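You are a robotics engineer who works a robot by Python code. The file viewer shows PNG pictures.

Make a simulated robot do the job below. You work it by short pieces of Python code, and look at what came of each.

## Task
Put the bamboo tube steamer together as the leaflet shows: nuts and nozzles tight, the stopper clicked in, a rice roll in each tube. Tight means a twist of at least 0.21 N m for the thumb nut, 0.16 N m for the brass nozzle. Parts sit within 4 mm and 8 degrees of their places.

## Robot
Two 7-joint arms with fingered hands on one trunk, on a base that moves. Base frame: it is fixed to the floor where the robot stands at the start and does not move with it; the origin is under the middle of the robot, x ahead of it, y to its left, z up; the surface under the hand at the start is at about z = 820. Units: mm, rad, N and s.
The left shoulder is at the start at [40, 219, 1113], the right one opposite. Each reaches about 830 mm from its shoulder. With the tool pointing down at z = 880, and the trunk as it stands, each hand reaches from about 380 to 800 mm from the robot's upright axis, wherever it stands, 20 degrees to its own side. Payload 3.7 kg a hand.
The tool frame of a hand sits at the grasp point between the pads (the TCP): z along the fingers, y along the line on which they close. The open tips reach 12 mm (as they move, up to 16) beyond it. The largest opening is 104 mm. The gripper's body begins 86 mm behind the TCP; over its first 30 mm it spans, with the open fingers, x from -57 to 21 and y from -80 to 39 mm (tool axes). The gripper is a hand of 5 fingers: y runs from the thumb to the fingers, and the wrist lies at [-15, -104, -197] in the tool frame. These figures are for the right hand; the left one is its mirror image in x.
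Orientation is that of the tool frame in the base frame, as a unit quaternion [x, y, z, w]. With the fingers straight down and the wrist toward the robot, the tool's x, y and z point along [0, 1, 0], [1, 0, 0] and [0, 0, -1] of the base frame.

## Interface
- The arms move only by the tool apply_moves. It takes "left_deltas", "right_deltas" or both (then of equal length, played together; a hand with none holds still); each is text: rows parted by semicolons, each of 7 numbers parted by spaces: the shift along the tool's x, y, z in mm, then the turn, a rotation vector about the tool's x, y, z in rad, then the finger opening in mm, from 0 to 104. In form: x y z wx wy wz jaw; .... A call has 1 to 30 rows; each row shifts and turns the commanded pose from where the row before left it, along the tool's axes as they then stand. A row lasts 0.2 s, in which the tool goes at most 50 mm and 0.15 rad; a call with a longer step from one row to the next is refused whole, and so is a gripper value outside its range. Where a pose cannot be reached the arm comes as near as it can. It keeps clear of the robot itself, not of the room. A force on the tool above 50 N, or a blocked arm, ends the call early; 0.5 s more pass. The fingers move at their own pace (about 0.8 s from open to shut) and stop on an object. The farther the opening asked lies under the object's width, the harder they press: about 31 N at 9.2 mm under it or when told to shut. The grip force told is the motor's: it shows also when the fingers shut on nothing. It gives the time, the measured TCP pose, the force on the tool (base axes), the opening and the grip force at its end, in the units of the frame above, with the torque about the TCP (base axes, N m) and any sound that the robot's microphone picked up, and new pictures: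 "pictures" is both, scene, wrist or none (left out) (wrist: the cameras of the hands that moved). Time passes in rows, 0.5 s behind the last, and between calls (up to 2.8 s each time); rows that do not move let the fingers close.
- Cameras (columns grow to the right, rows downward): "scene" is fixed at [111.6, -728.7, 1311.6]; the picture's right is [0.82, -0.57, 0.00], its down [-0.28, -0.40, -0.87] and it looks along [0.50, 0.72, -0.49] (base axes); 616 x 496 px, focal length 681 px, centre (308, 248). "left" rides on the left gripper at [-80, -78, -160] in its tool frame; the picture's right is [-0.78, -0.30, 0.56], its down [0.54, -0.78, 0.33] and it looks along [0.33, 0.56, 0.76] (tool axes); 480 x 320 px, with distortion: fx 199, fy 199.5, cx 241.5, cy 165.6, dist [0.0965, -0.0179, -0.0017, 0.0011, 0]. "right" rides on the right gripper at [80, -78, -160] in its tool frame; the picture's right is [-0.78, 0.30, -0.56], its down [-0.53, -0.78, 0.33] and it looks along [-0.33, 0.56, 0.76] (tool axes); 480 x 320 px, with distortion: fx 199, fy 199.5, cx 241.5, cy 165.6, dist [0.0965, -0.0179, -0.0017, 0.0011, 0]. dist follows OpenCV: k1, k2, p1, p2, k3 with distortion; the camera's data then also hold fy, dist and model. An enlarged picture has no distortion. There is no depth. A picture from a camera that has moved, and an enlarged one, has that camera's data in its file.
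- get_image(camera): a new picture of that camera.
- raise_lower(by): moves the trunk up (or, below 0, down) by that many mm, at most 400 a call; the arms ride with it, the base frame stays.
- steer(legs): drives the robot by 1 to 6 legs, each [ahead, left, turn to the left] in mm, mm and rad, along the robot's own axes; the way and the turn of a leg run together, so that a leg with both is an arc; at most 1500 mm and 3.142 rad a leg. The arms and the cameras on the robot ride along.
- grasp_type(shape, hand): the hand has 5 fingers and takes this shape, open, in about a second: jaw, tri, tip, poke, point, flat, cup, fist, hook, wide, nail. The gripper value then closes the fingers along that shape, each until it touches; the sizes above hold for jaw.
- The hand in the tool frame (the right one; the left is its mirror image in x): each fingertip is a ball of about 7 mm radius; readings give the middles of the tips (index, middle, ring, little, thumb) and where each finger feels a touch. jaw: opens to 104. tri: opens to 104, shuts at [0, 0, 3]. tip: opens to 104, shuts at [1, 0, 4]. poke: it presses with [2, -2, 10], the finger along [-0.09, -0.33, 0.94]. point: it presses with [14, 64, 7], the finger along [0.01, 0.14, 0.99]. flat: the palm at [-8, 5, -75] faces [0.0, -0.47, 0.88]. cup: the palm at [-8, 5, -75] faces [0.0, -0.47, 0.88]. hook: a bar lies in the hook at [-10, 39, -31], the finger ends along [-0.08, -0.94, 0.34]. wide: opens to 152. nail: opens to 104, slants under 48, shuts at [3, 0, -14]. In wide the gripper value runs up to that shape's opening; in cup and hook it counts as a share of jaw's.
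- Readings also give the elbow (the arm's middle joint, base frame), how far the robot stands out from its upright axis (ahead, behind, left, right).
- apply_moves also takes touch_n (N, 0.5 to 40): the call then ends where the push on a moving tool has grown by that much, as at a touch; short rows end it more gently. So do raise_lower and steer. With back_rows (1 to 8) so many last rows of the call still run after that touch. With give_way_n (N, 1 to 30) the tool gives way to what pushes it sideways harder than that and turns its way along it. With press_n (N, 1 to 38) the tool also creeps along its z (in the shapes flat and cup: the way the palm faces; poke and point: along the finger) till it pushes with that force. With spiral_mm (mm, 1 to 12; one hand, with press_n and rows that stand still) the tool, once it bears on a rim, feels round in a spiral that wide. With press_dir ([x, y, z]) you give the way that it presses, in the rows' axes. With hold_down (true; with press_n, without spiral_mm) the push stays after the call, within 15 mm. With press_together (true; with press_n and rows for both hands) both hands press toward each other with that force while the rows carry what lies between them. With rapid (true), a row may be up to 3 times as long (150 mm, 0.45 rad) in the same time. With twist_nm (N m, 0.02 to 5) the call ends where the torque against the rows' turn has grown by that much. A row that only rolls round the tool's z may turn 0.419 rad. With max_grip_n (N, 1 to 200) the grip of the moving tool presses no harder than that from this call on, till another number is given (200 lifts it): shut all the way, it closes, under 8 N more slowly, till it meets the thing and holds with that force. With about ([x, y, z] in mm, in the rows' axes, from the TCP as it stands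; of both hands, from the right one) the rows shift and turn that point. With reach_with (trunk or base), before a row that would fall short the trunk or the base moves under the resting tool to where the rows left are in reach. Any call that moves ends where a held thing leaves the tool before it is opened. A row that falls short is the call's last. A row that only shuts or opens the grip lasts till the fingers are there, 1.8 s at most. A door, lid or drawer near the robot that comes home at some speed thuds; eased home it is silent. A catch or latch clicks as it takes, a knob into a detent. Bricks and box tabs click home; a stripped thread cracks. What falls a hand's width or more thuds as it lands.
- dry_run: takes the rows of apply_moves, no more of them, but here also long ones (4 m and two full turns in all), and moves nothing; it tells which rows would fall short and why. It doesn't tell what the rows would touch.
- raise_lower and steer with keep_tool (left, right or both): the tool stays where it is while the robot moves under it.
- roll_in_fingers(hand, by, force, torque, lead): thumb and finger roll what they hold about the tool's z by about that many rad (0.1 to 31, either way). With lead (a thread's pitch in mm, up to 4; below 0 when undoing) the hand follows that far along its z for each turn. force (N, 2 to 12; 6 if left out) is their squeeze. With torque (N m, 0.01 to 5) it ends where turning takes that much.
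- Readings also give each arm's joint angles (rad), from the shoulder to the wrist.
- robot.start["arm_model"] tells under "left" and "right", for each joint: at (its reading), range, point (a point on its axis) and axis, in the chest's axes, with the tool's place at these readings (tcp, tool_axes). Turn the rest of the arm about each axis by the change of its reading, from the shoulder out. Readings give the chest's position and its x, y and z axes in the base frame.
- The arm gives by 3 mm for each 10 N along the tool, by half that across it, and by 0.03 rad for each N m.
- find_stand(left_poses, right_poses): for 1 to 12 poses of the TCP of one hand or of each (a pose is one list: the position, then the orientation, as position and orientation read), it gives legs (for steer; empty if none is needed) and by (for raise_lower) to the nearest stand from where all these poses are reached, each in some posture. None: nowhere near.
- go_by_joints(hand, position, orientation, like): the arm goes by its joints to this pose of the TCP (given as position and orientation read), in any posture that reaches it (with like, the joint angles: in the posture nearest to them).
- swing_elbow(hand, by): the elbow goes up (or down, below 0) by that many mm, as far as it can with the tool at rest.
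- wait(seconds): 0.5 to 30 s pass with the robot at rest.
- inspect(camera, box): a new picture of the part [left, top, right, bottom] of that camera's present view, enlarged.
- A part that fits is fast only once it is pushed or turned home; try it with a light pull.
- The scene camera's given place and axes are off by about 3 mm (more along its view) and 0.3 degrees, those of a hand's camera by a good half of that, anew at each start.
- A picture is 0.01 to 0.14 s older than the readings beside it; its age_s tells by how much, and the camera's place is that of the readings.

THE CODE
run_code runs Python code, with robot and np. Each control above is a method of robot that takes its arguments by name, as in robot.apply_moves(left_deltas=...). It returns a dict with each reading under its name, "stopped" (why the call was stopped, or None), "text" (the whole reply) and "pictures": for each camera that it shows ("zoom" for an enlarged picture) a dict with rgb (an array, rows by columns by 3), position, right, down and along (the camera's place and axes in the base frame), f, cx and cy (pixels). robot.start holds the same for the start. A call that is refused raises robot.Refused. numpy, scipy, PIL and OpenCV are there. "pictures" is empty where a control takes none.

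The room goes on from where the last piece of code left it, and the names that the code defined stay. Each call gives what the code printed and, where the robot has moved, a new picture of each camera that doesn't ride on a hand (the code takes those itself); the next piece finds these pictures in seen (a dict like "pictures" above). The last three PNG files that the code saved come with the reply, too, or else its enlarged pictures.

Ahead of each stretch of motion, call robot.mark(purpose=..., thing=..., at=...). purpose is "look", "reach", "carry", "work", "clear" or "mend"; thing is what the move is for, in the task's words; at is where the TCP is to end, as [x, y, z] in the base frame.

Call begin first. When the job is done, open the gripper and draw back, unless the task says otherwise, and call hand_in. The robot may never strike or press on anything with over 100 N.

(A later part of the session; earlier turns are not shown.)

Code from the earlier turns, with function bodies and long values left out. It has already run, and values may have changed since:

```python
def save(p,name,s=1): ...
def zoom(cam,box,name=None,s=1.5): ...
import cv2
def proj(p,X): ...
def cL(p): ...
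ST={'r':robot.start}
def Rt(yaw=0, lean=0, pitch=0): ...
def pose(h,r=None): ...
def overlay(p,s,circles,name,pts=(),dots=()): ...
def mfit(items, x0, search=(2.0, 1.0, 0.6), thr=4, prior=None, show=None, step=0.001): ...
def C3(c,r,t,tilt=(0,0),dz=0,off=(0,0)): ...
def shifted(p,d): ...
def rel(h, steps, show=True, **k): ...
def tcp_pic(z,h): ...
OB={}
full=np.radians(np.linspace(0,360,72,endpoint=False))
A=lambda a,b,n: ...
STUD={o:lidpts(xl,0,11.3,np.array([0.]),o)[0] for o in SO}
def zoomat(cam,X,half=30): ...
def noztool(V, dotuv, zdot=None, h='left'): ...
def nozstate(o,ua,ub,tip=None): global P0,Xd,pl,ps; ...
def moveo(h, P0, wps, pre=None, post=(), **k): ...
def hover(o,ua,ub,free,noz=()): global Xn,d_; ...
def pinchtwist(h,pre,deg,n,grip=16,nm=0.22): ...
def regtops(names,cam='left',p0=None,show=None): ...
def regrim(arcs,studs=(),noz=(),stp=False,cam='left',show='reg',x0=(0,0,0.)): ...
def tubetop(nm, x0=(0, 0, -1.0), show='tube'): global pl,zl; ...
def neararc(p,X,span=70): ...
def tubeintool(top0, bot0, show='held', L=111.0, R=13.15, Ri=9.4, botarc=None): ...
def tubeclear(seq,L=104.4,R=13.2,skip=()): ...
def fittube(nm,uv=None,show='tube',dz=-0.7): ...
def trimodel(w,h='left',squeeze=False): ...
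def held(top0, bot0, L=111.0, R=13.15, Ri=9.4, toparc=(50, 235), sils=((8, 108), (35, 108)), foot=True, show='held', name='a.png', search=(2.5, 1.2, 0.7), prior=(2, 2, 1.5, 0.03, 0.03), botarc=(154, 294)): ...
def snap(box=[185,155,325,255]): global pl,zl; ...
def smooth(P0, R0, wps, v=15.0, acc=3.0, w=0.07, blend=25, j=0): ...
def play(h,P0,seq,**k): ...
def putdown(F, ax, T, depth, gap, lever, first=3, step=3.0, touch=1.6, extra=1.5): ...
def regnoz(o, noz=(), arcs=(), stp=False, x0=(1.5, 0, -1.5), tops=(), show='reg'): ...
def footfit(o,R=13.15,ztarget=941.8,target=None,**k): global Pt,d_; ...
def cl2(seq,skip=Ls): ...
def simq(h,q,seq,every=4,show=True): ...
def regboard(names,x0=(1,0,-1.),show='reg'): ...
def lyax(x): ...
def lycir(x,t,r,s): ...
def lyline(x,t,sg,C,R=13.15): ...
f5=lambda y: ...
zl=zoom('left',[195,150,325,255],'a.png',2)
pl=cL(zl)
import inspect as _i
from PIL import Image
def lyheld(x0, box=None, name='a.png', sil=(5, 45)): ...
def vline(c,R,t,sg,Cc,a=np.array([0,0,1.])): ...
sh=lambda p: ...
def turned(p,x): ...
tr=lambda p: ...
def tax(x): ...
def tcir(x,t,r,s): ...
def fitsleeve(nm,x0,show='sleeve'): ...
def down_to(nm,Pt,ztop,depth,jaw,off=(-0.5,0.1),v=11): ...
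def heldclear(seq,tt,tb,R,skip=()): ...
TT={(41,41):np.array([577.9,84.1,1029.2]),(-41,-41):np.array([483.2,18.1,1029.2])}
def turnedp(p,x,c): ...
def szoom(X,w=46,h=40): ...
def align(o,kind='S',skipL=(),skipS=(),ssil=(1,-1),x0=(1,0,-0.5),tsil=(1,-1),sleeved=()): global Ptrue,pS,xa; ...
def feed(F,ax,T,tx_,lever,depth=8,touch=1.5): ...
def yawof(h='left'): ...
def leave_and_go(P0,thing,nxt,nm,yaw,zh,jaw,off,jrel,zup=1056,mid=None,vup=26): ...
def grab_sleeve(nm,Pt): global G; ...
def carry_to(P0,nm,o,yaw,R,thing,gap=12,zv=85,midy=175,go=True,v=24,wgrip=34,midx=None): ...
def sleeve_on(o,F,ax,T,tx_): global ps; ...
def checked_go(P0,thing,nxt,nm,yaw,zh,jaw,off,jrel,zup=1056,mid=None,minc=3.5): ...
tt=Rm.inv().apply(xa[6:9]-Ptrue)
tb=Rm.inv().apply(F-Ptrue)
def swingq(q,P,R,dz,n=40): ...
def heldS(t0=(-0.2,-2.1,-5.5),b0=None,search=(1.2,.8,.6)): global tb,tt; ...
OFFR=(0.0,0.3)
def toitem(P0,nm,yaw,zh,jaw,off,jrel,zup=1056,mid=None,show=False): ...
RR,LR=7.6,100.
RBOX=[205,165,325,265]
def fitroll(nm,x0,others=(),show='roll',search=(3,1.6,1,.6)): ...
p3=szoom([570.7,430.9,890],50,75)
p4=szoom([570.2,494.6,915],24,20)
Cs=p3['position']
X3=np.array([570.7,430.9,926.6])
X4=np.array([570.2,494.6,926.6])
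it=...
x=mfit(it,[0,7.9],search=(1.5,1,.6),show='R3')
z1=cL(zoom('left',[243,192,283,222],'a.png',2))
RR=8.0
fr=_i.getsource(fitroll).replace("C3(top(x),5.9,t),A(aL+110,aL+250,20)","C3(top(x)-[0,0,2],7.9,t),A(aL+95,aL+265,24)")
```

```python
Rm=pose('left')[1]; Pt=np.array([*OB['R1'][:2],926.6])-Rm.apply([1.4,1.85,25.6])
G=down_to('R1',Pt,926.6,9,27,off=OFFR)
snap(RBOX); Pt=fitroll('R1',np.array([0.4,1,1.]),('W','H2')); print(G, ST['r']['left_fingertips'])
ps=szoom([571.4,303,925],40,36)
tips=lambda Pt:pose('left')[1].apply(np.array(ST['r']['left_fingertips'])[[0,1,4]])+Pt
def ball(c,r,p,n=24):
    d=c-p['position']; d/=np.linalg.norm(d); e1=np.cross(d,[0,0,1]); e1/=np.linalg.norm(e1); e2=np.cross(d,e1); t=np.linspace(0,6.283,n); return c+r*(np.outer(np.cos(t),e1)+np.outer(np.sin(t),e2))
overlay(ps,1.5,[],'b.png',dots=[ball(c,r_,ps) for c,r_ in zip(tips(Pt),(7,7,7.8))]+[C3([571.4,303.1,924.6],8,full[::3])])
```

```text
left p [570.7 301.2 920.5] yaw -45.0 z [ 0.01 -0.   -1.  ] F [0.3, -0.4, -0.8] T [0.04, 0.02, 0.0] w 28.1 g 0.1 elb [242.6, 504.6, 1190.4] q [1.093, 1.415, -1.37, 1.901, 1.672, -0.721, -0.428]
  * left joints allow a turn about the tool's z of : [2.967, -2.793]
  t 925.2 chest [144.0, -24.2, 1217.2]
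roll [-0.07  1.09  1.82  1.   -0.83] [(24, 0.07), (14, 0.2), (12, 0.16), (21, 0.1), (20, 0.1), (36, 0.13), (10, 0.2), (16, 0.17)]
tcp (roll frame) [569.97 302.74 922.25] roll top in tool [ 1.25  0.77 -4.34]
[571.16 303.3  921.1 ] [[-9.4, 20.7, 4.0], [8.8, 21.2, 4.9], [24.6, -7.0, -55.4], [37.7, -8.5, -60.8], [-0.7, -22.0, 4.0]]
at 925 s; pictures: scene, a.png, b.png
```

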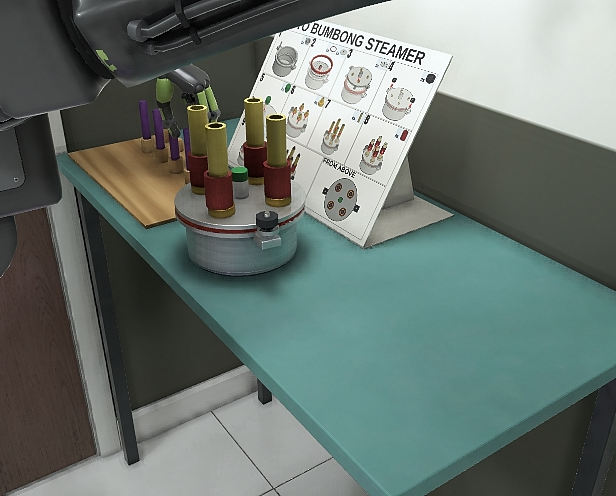

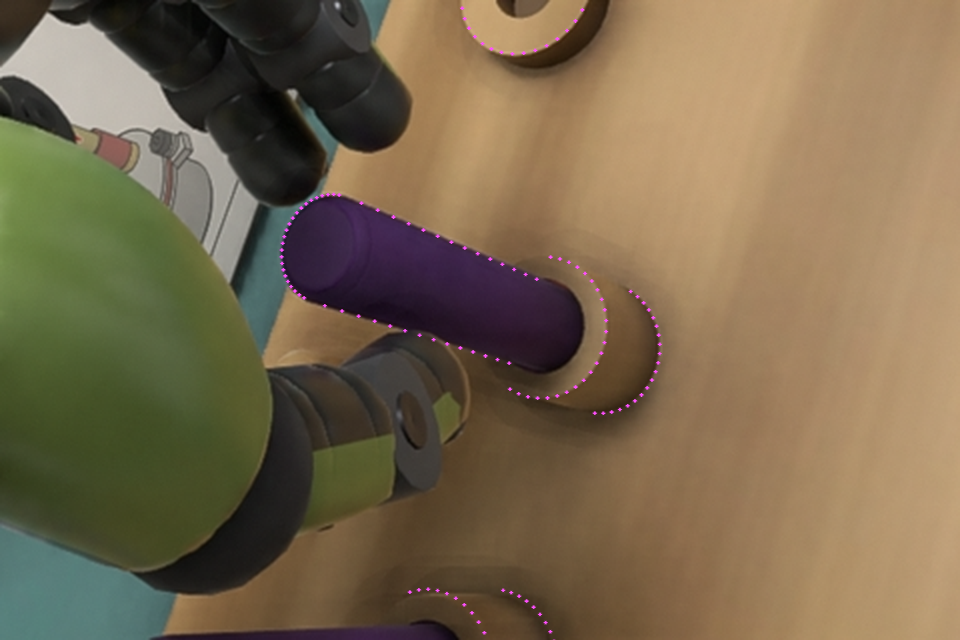

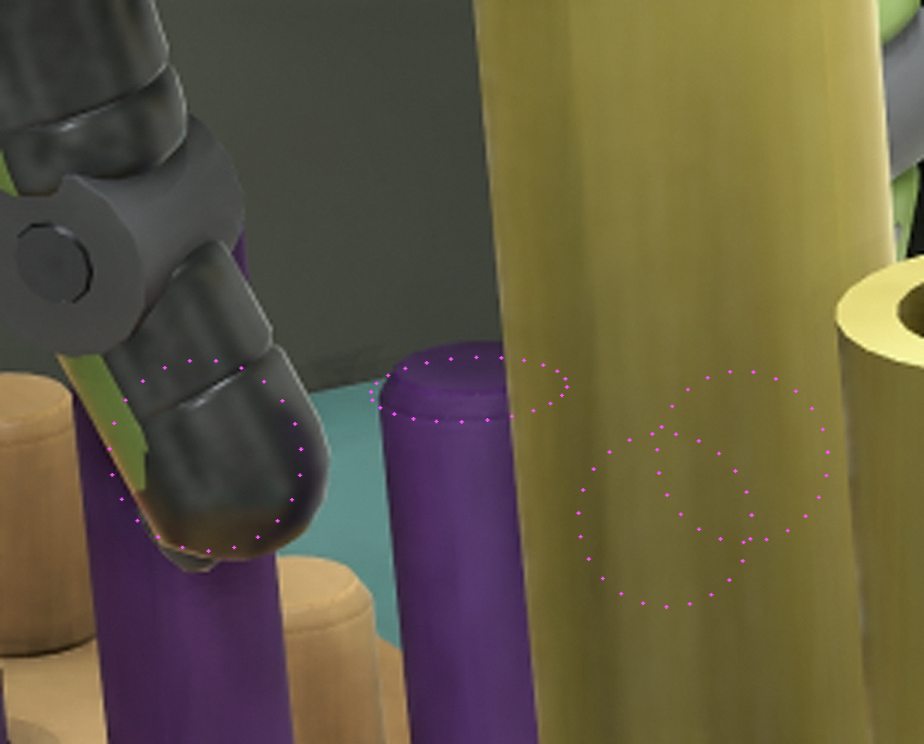

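```python
r=rel('left',[((0,0,0),None,0)],max_grip_n=2.5); print(r['left_fingertips'])
def heldR(t0,b0,search=(1.8,1.0,.6),foot=True,smax=95,prior=(1,1,1,.03,.03)):
    global tt,tb
    Pp=tcp_pic(zl,'left'); Rm=pose('left')[1]; Cc=Rm.inv().apply(pl['position']-Pp)
    def ax(x):
        a=np.array([x[3],x[4],1.]); a/=np.linalg.norm(a); e1=np.cross([0,1,0],a); e1/=np.linalg.norm(e1); return a,e1,np.cross(a,e1)
    def cir(x,t,r,s):
        a,e1,e2=ax(x); return Rm.apply(x[:3]+a*s+r*(np.outer(np.cos(t),e1)+np.outer(np.sin(t),e2)))+Pp
    line=lambda x,t,sg:Rm.apply(vline(x[:3],RR,t,sg,Cc,ax(x)[0]))+Pp
    it=[(pl,lambda x,t:cir(x,t,7.9,2),A(-35,130,24)),(pl,lambda x,t:line(x,t,1),np.linspace(28,smax,16)),(pl,lambda x,t:line(x,t,-1),np.r_[np.linspace(3,10,4),np.linspace(48,smax,12)])]
    if foot: it.append((pl,lambda x,t:cir(x,t,7.9,LR-2),A(155,295,20)))
    x=mfit(it,[*t0,(b0[0]-t0[0])/LR,(b0[1]-t0[1])/LR],search=search,prior=prior,show='heldR'); a=ax(x)[0]
    tt,tb=x[:3],x[:3]+a*LR; print('top',tt.round(2),'at tips',(tt+a*(3.7-tt[2])/a[2])[:2].round(2),'foot',tb.round(2))
    overlay(pl,2,[],'a.png',dots=[f(x,t) for _,f,t in it])
snap(RBOX); heldR(np.array([0.2,0,-5.5]),np.array([0.5,0,94.5]),foot=False,smax=68,search=(2.5,1.2,.6))
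```

```text
left p [570.7 302.6 921.5] yaw -45.0 z [ 0.01 -0.   -1.  ] F [1.2, -0.6, 0.2] T [-0.04, -0.01, 0.02] w 7.9 g 1.8 elb [243.8, 506.2, 1187.7] q [1.093, 1.415, -1.368, 1.901, 1.672, -0.721, -0.428]
  * left_mean force : [-0.22, -0.15, 0.35]
  * left_touch : [[-4.1, 4.4, 4.0], None, None, None, [-1.2, -8.4, 3.9]]
  * right_mean force : [0.11, 0.08, 0.09]
  * left joints allow a turn about the tool's z of : [2.967, -2.793]
  t 926.5 chest [143.9, -24.2, 1217.2]
[[-9.0, 6.9, 4.6], [8.4, 11.7, 3.4], [24.6, -7.0, -55.4], [37.7, -8.5, -60.8], [0.4, -16.5, 2.6]]
heldR [ 1.99  0.22 -3.61 -0.01  0.  ] [(23, 0.04), (16, 0.03), (16, 0.02)]
top [ 1.99  0.22 -3.61] at tips [1.95 0.24] foot [ 1.32  0.53 96.39]
at 927 s; pictures: scene, a.png
```

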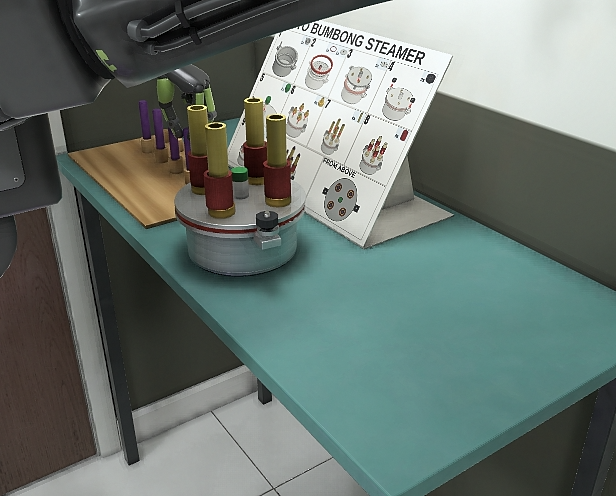

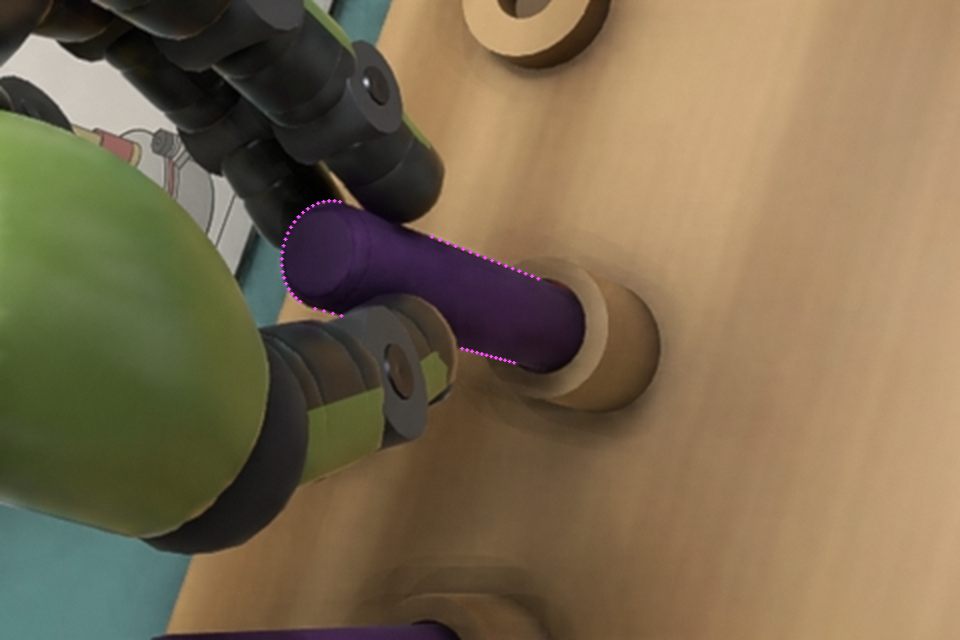

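```python
robot.mark(purpose='carry',thing='rice roll',at=[564,4,1138])
Rm=pose('left')[1]; P0=np.array([570.4,302.8,921.8])
r=play('left',P0,smooth(P0,Rm,[(P0+[0,0,16],Rm,0)],v=8,acc=2.5,j=0)); print(r.get('left_touch')); P0=P0+[0,0,16]
snap(RBOX); heldR(tt,tb,foot=False,smax=80,search=(2.5,1.2,.6))
ps=szoom([571.4,303,935],40,36); save(ps,'b.png',1.5)
```

```text
left p [571.5 302.5 938. ] yaw -45.0 z [ 0.01 -0.   -1.  ] F [0.3, 0.2, 0.4] T [-0.02, 0.02, -0.02] w 7.3 g 2.6 elb [241.4, 504.1, 1194.8] q [1.115, 1.428, -1.344, 1.915, 1.686, -0.763, -0.417]
  * left_touch : [[-4.4, 4.4, 4.7], [5.0, 5.7, 4.1], None, None, [1.5, -7.5, 2.8]]
  * left joints allow a turn about the tool's z of : [2.967, -2.793]
  t 927.9 chest [144.0, -24.1, 1217.2]
tips [-8.5, 7.4, 3.5] [8.1, 11.2, 3.9] [-0.6, -13.6, 3.5]
[[-4.4, 4.4, 4.7], [5.0, 5.7, 4.1], None, None, [1.5, -7.5, 2.8]]
heldR [ 2.68  0.6  -3.24  0.01  0.04] [(23, 0.11), (16, 0.03), (15, 0.09)]
top [ 2.68  0.6  -3.24] at tips [2.78 0.84] foot [ 4.16  4.12 96.68]
at 928 s; pictures: scene, a.png, b.png
```

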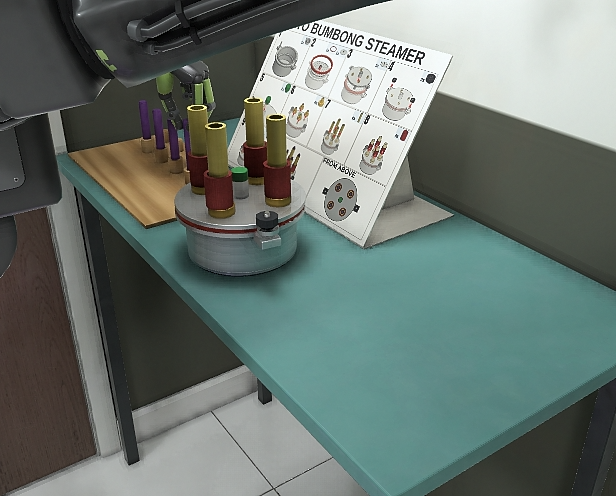

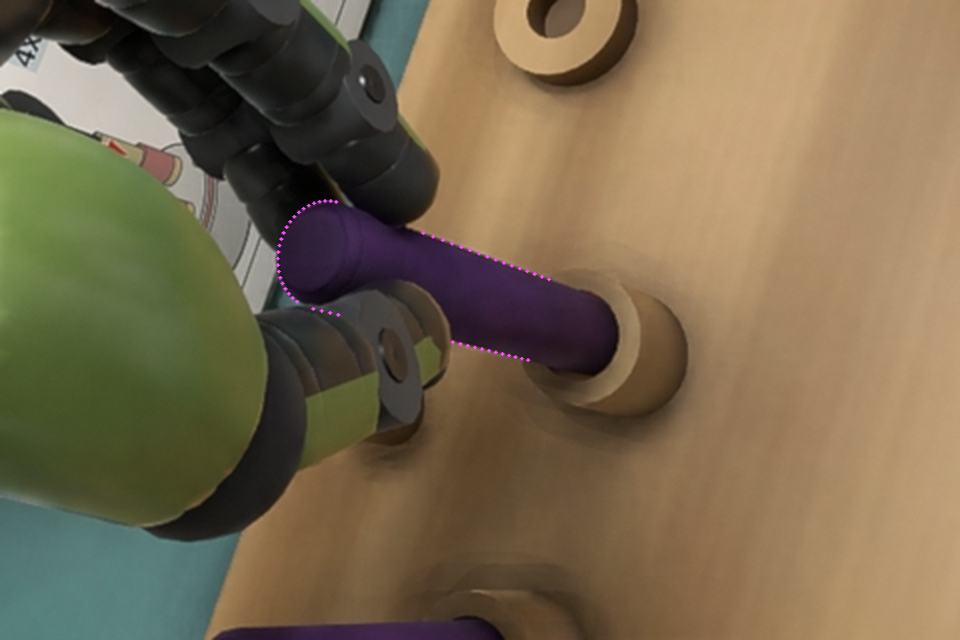

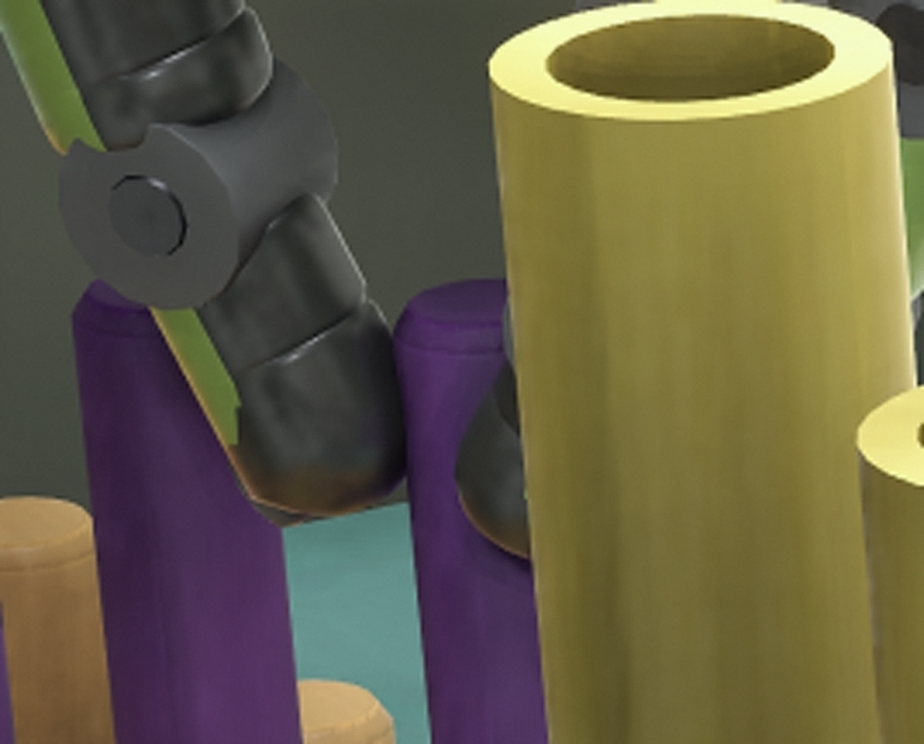

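```python
r=play('left',P0,smooth(P0,Rm,[(P0+[0,0,26],Rm,0)],v=9,acc=2.5,j=0)); print(r.get('left_touch')); P0=P0+[0,0,26]
RR=7.88
snap(RBOX); heldR(tt,tb,foot=False,smax=90,search=(2.5,1.2,.6)); save(zl,'c.png',2)
ps=szoom([571.4,303,915],80,90); save(ps,'b.png',1.5)
```

```text
left p [570.5 302.4 962.7] yaw -45.0 z [ 0.01 -0.   -1.  ] F [1.4, 0.2, 0.0] T [-0.02, -0.02, -0.01] w 7.3 g 2.5 elb [237.7, 504.5, 1198.9] q [1.152, 1.443, -1.306, 1.936, 1.705, -0.829, -0.396]
  * left_touch : [[-3.6, 3.5, 4.1], [5.2, 6.1, 4.1], None, None, [0.3, -6.7, 2.8]]
  * left joints allow a turn about the tool's z of : [2.967, -2.793]
  t 929.5 chest [143.9, -24.2, 1217.2]
tips [-8.5, 7.4, 3.5] [8.1, 11.2, 3.9] [-0.6, -13.6, 3.5]
[[-3.6, 3.5, 4.1], [5.2, 6.1, 4.1], None, None, [0.3, -6.7, 2.8]]
heldR [ 2.67  0.38 -3.73 -0.01  0.03] [(24, 0.12), (16, 0.02), (15, 0.09)]
top [ 2.67  0.38 -3.73] at tips [2.59 0.58] foot [ 1.68  3.17 96.22]
at 930 s; pictures: scene, a.png, c.png, b.png
```

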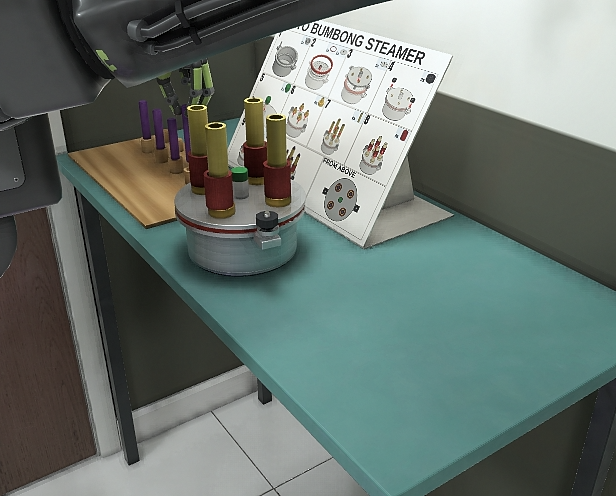

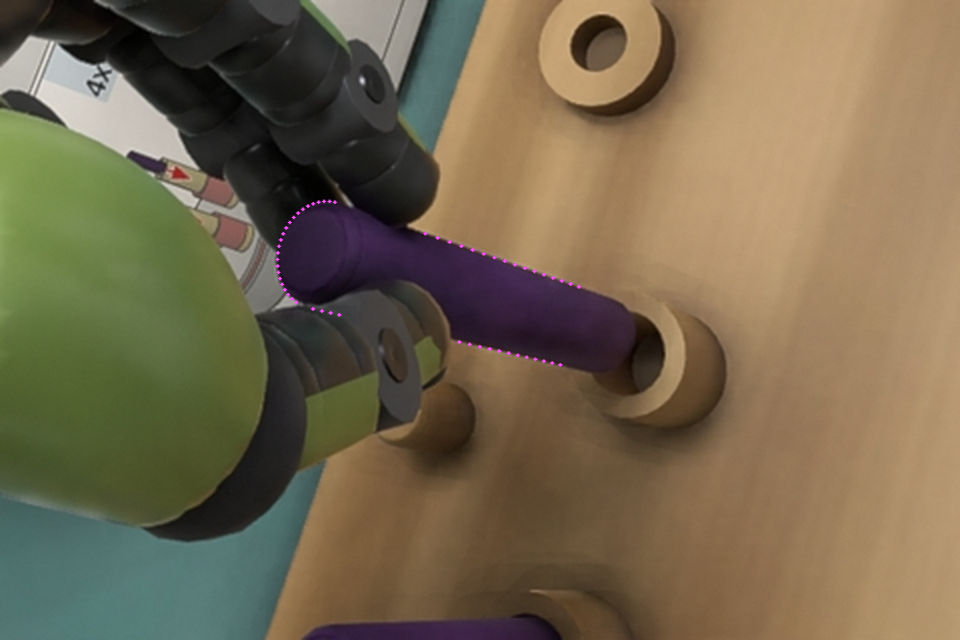

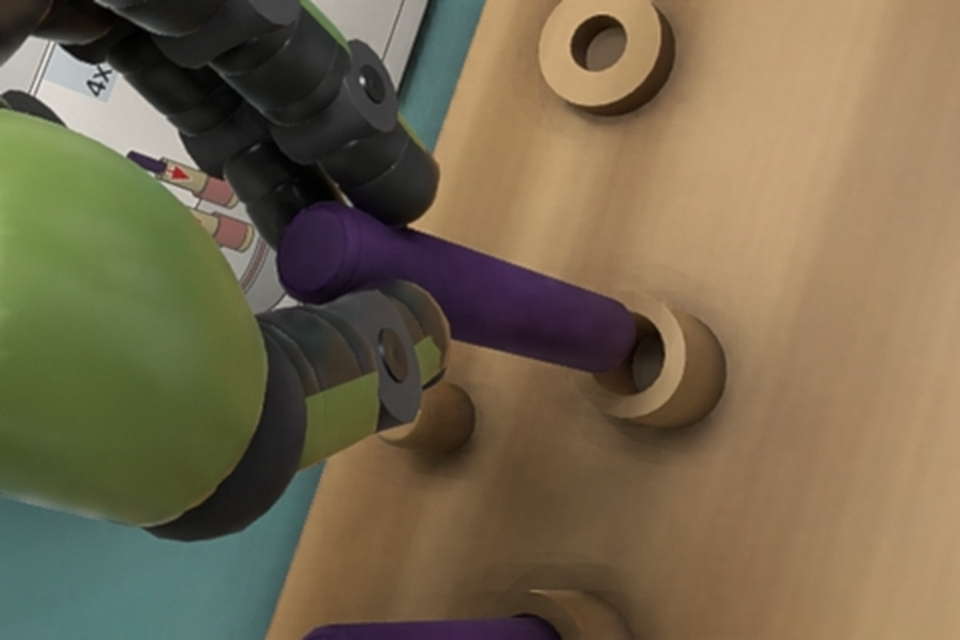

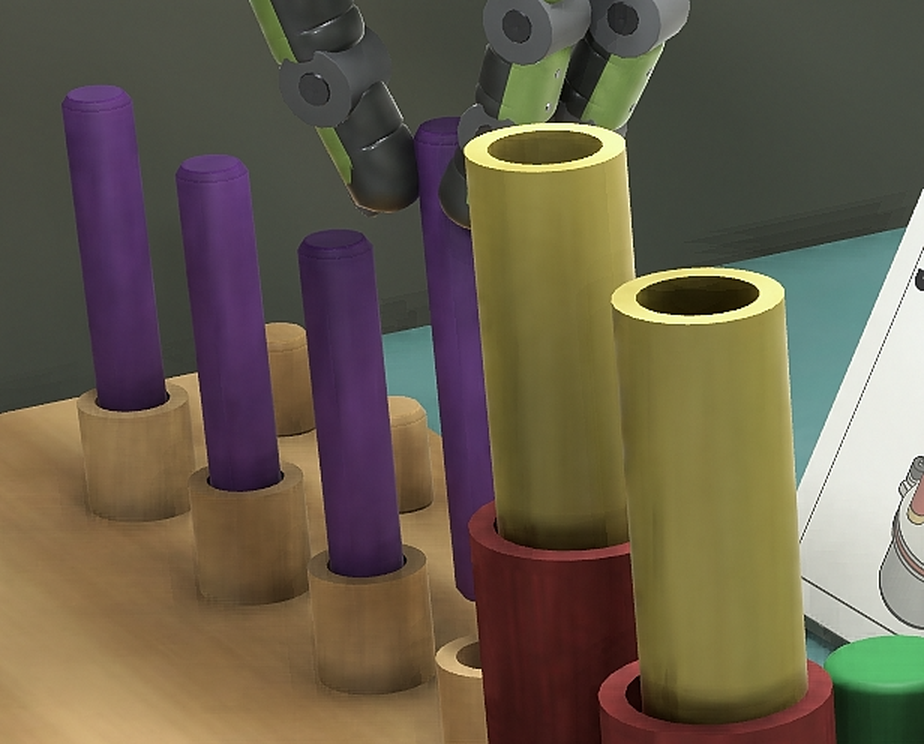

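```python
o=(41,-41)
Hh=carry_to(P0,'R1',o,-47,8.2,'rice roll',zv=75,v=22,midy=150,wgrip=12)
if Hh is not None:
    snap(RBOX); heldR(tt,tb,smax=90,search=(2.5,1.2,.6)); save(zl,'c.png',2); ps=szoom(TT[o]+[0,0,22],60,60); save(ps,'b.png',1.5)
```

```text
25 rows; hand ('R2', 'thumb', 51.5) held ('B41-41', 'held', 11.7)
every row is in reach
left p [ 560.8    3.9 1136.6] yaw -46.8 z [-0. -0. -1.] F [-0.1, 1.3, 0.1] T [-0.03, 0.01, 0.01] w 6.5 g 2.6 elb [446.7, 366.3, 1254.8] q [1.688, 0.641, -1.292, 2.047, 1.44, -1.306, 0.637]
  * left_touch : [[-4.8, 4.8, 3.4], [5.3, 6.9, 4.7], None, None, [0.6, -7.3, 3.7]]
  * left joints allow a turn about the tool's z of : [3.142, -2.269]
  t 935.7 chest [144.9, -25.6, 1218.5]
tips [-8.3, 7.8, 3.7] [8.1, 11.2, 3.9] [0.5, -13.0, 2.6]
[[-4.8, 4.8, 3.4], [5.3, 6.9, 4.7], None, None, [0.6, -7.3, 3.7]]
heldR [ 3.65  2.   -2.08 -0.02 -0.03] [(22, 0.09), (16, 0.06), (13, 0.07), (19, 0.15)]
top [ 3.65  2.   -2.08] at tips [3.53 1.85] foot [ 1.58 -0.61 97.87]
at 936 s; pictures: scene, a.png, c.png, b.png
```

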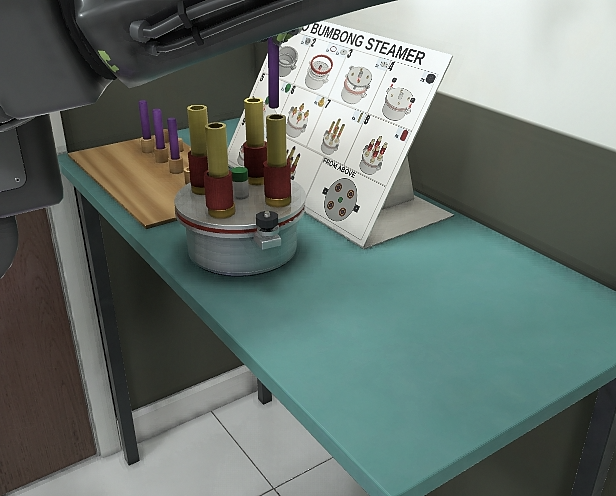

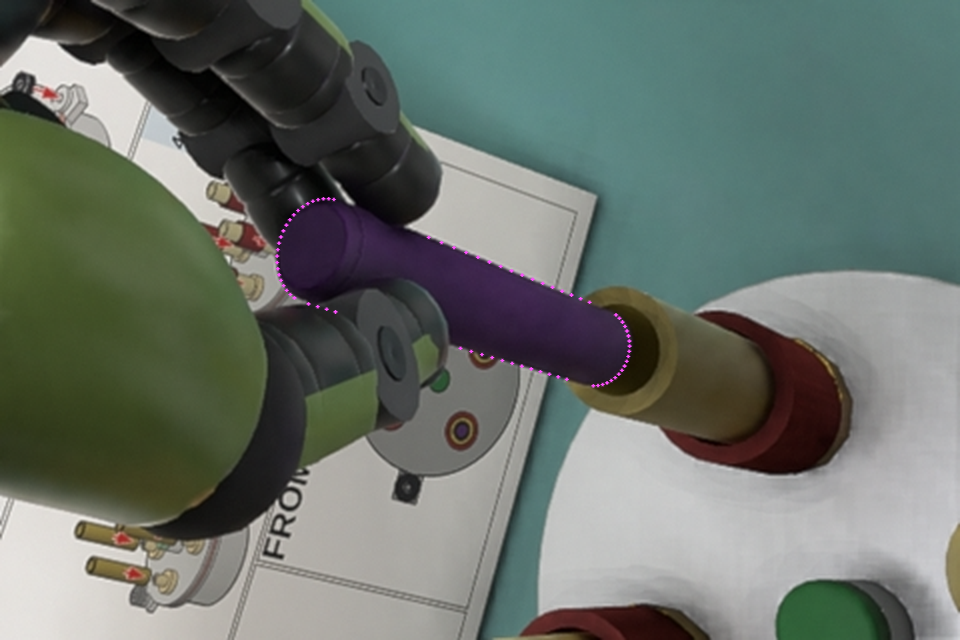

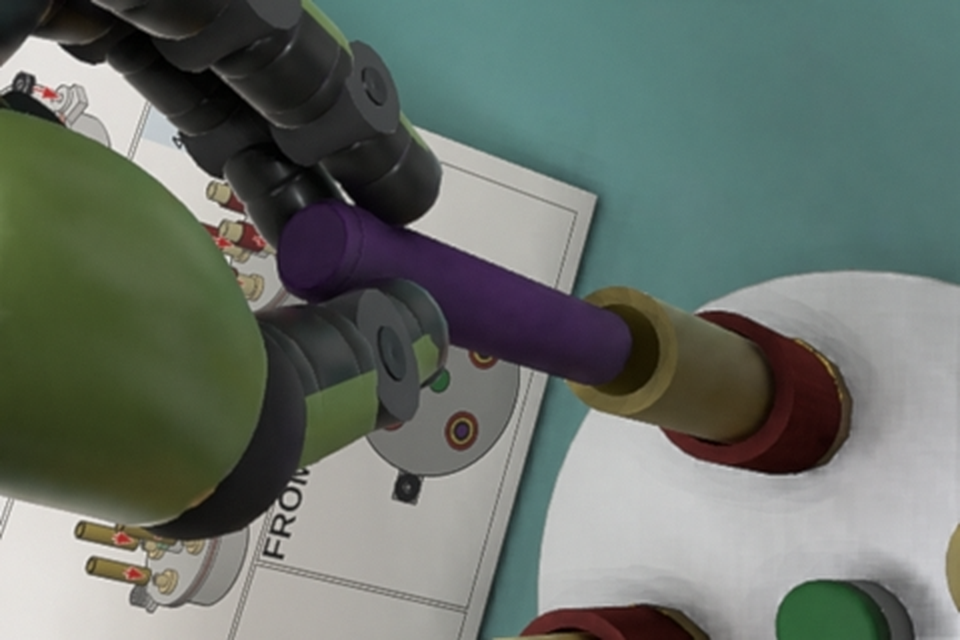

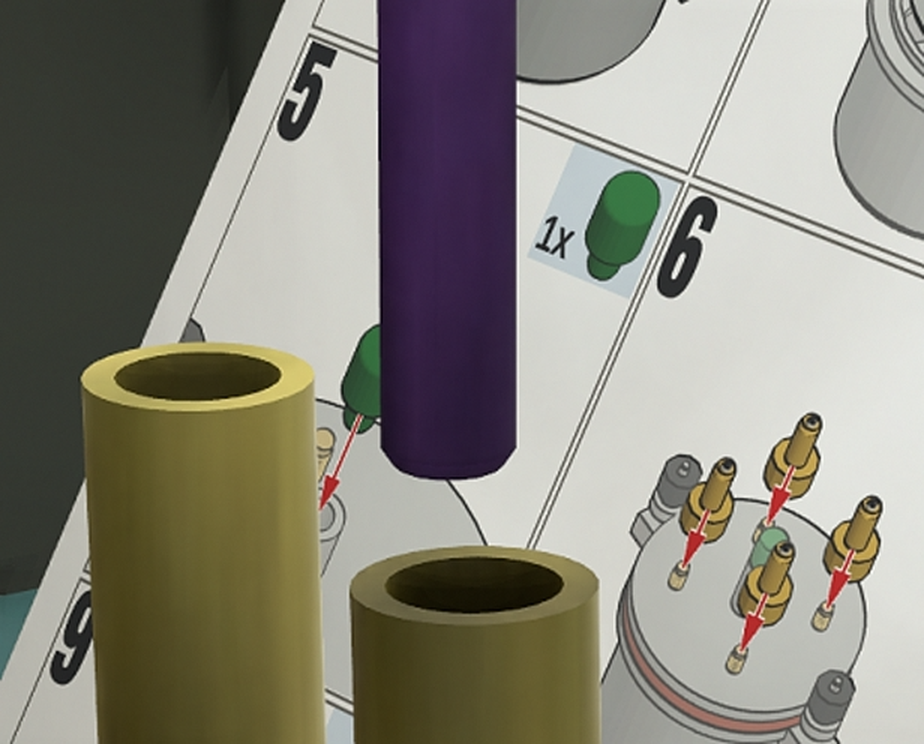

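```python
def rollitems(add,tr,Cl,Cs,aL,aS,ssil):
    add('topL',tr(pl),lambda x,t:tcir(x,t,7.85,2),A(aL+100,aL+260,20))
    add('silL',tr(pl),lambda x,t:vline(x[6:9],RR,t,1,Cl,tax(x)),np.linspace(28,88,14)); add('silL',tr(pl),lambda x,t:vline(x[6:9],RR,t,-1,Cl,tax(x)),np.linspace(50,88,12))
    add('footL',tr(pl),lambda x,t:tcir(x,t,7.85,LR-2),A(aL-80,aL+80,20))
    add('footS',ps,lambda x,t:tcir(x,t,6.3,LR),A(aS-60,aS+60,20))
    for sg in ssil: add('silS',ps,lambda x,t,sg=sg:vline(x[6:9],RR,t,sg,Cs,tax(x)),np.linspace(52,96,16))
ALL=tuple(STUD); SRCH=(3,2,1.2,.7)
tt0,tb0=tt.copy(),tb.copy()
tt=np.array([1.7,0.1,-6.0]); tb=np.array([0.2,-1.9,94.])
F,ax,T,tx_=align(o,'R',x0=(0.8,-0.3,-1.5),sleeved=ALL)
Rm=pose('left')[1]; print('in tool',Rm.inv().apply(xa[6:9]-Ptrue),Rm.inv().apply(F-Ptrue))
```

```text
cam [ 1.8 -0.  -2.5 -0.3 -6.3  1.3] tcp [ 563.8    3.6 1135.2]
foot [ 562.94    4.71 1042.51] axis x100 [  -0.6   -0.1 -100. ] tube top [ 564.38    3.98 1029.2 ] tube axis x100 [  -1.5   -0.1 -100. ] corr [ 1.43 -0.74] gap 13.3
{(-41, 41): [497.1, 98.5], (-41, -41): [483.0, 18.1], (41, 41): [578.2, 84.9], (41, -41): [564.4, 4.0]}
in tool [ 0.69 -1.1  -7.33] [ 0.4  -1.55 92.67]
at 936 s; pictures: a.png, b.png
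```

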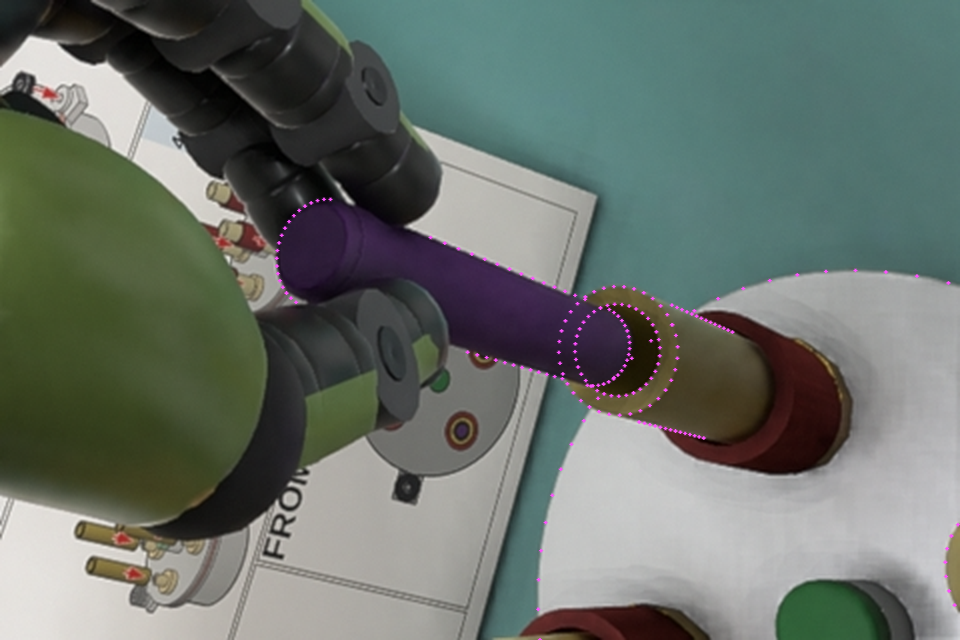

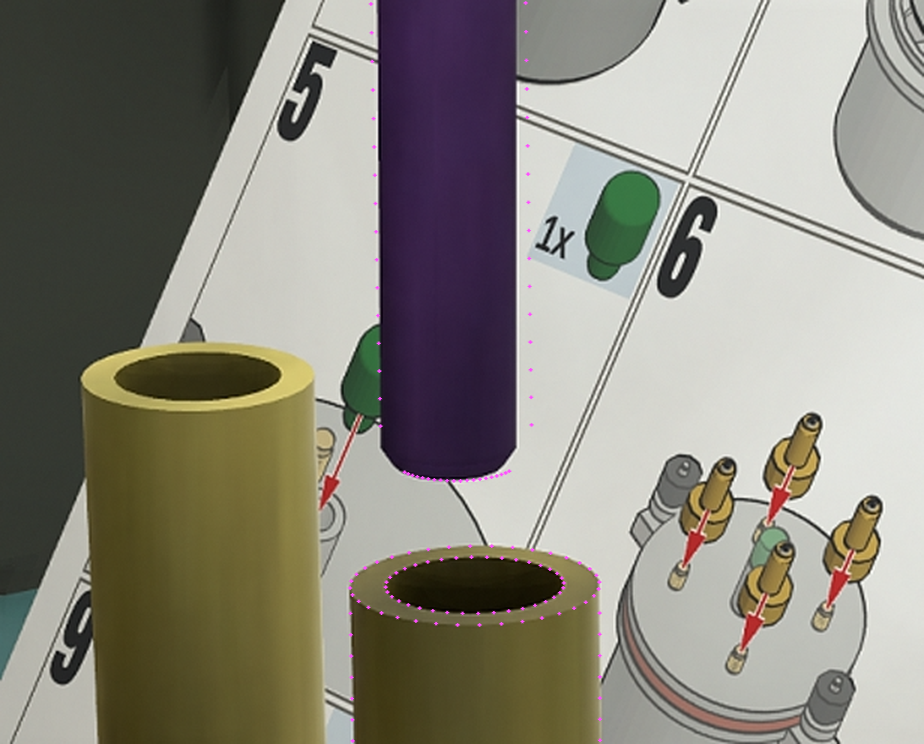

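```python
for n in('R2','R3','R4'):
    X3=np.array([*OB[n][:2],926.6]); p3=szoom(X3-[0,0,36],50,75); Cs=p3['position']
    for rg in((-30,-5),(-62,-35)):
        it=[(p3,lambda x,t:vline(X3+[x[0],0,0],x[1],t,1,Cs),np.linspace(*rg,14)),(p3,lambda x,t:vline(X3+[x[0],0,0],x[1],t,-1,Cs),np.linspace(*rg,14))]
        x=mfit(it,[0.4,7.7],search=(1.5,1,.6),show=n)
pz=szoom([563,4,1095],50,75); X3=np.array([562.3,4.7,1042.5])
for rg in((4,30),(35,60),(62,75)):
    it=[(p,lambda x,t,sg=sg:vline(X3+[x[0],0,0],x[1],t,sg,Cs),np.linspace(*rg,14)) for sg in(1,-1) for p in ((ps,) if rg[0]<10 else (pz,))]
    x=mfit(it,[0.4,7.3],search=(1.5,1,.6),show='held')
save(pz,'b.png',1.5); zoom('left',[262,192,302,222],'a.png',2);
```

```text
R2 [0.58 8.  ] [(14, 0.02), (14, 0.05)]
R2 [0.56 7.94] [(14, 0.02), (14, 0.01)]
R3 [0.44 7.99] [(14, 0.03), (14, 0.03)]
R3 [0.42 7.96] [(14, 0.04), (14, 0.02)]
R4 [0.34 7.95] [(14, 0.05), (14, 0.02)]
R4 [0.45 8.  ] [(14, 0.04), (14, 0.04)]
held [0.01 7.07] [(14, 0.14), (14, 0.13)]
held [0.64 7.07] [(14, 0.14), (14, 0.1)]
held [1.13 7.06] [(14, 0.07), (14, 0.07)]
at 936 s; pictures: b.png, a.png
```

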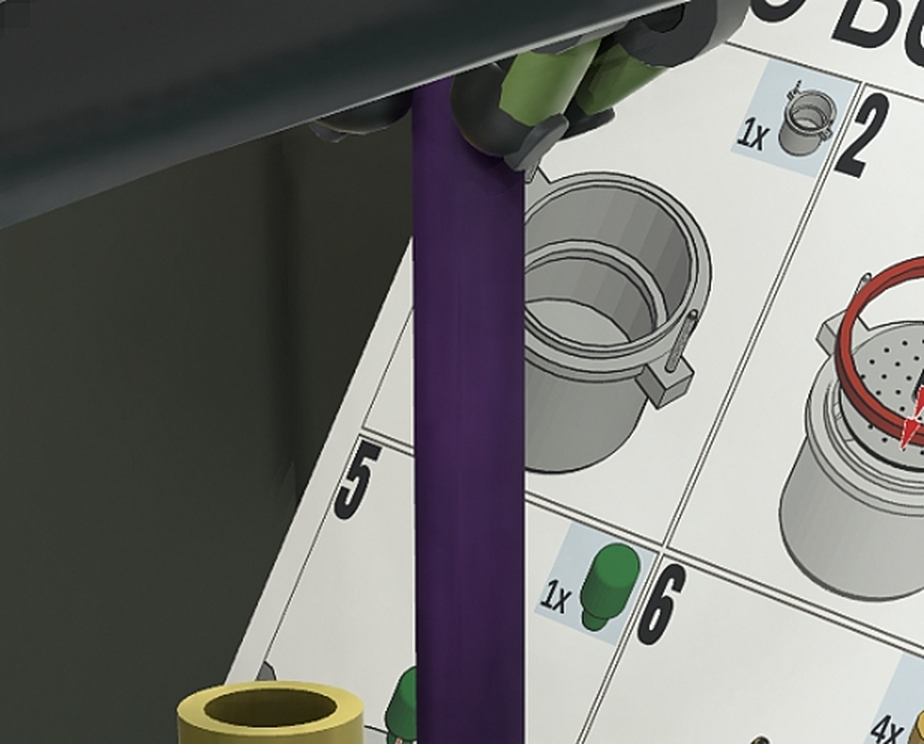

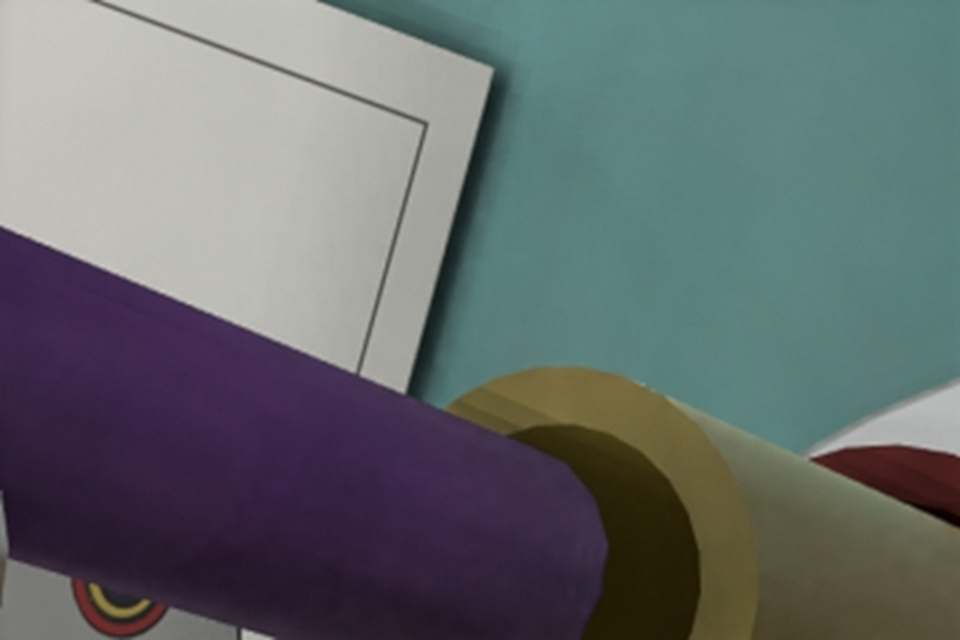

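```python
z2=cL(zoom('left',[232,183,262,208]))
Rm=pose('left')[1]; Pq=tcp_pic(zl,'left')
def rectify(p,c,Rm,half=12,n=480):
    g=np.linspace(-half,half,n); U,V=np.meshgrid(g,g); X=c+Rm.apply(np.stack([V.ravel(),-U.ravel(),0*U.ravel()],1))
    uv=proj(p,X).reshape(n,n,2).astype(np.float32)-0.5; im=cv2.remap(p['rgb'],uv[...,0],uv[...,1],cv2.INTER_CUBIC)
    im=np.clip(im.astype(float)*2.0,0,255).astype(np.uint8)
    for r_ in(6.3,8.): 
        for t in np.linspace(0,6.283,48): cv2.circle(im,(int(n/2+r_*np.cos(t)*n/2/half),int(n/2+r_*np.sin(t)*n/2/half)),1,(0,255,255),-1)
    return im
a=rectify(z2,Pq+Rm.apply([0.9,-0.9,-7.0]),Rm)
c1=z1['position']; P1_=tcp_pic(z1,'left'); b=rectify(z1,P1_+Rt(-44.8).apply([1.4,1.85,25.6]),Rt(-44.8))
Image.fromarray(np.hstack([b,a])).save('a.png'); save(z2,'c.png',2)
```

```text
at 936 s; pictures: a.png, c.png
```

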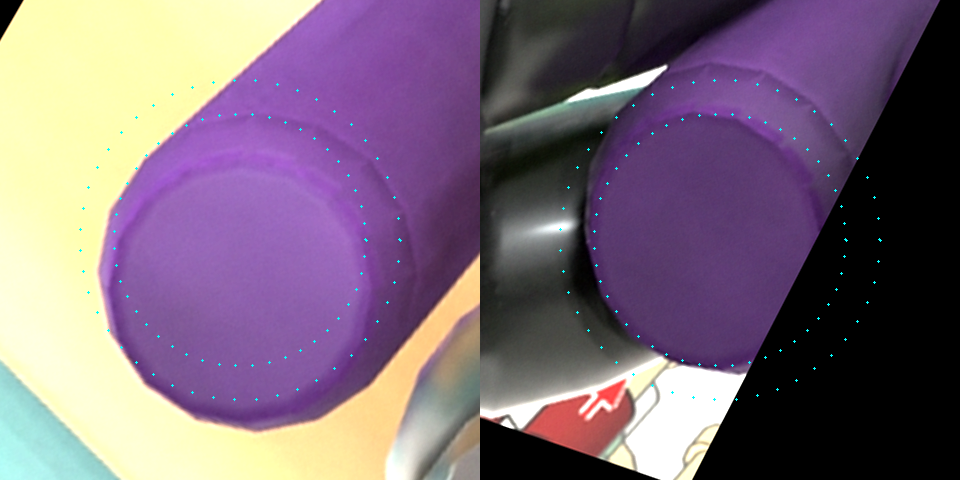

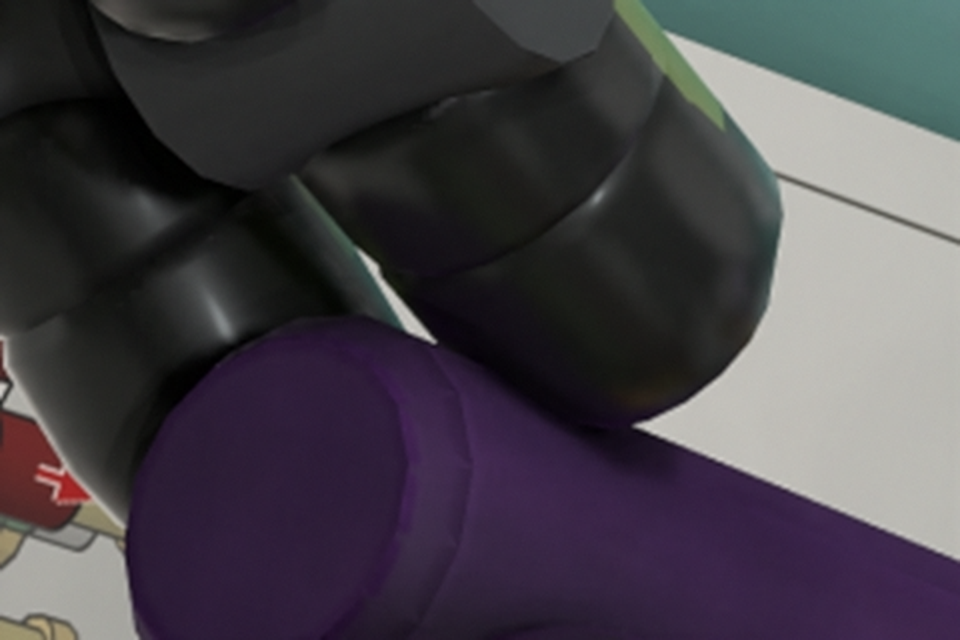

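```python
RS,RL=7.07,7.65
def rollitems(add,tr,Cl,Cs,aL,aS,ssil):
    add('topL',tr(pl),lambda x,t:tcir(x,t,RL-.05,2),A(aL+100,aL+260,20))
    add('silL',tr(pl),lambda x,t:vline(x[6:9],RL,t,1,Cl,tax(x)),np.linspace(28,88,14)); add('silL',tr(pl),lambda x,t:vline(x[6:9],RL,t,-1,Cl,tax(x)),np.linspace(50,88,12))
    add('footL',tr(pl),lambda x,t:tcir(x,t,RL-.05,LR-2),A(aL-80,aL+80,20))
    add('footS',ps,lambda x,t:tcir(x,t,6.2,LR),A(aS-45,aS+45,20))
    for sg in ssil: add('silS',ps,lambda x,t,sg=sg:vline(x[6:9],RS,t,sg,Cs,tax(x)),np.linspace(52,96,16))
tt=np.array([0.7,-1.1,-7.3]); tb=np.array([0.,-2.0,92.7]); SRCH=(2,1.2,.7)
F,ax,T,tx_=align(o,'R',x0=(1.8,0,-2.5),sleeved=ALL)
print('in tool',Rm.inv().apply(xa[6:9]-Ptrue),Rm.inv().apply(F-Ptrue))
```

```text
cam [ 1.8 -0.1 -2.5  0.  -6.2  1.1] tcp [ 563.8    3.5 1135.1]
foot [ 562.08    4.81 1042.66] axis x100 [  -1.8    0.2 -100. ] tube top [ 564.36    3.97 1029.2 ] tube axis x100 [  -1.4   -0.1 -100. ] corr [ 2.27 -0.84] gap 13.5
{(-41, 41): [497.1, 98.5], (-41, -41): [483.0, 18.1], (41, 41): [578.2, 84.9], (41, -41): [564.4, 4.0]}
in tool [ 0.74 -0.73 -7.53] [-0.14 -2.22 92.45]
at 936 s; pictures: a.png, b.png
```

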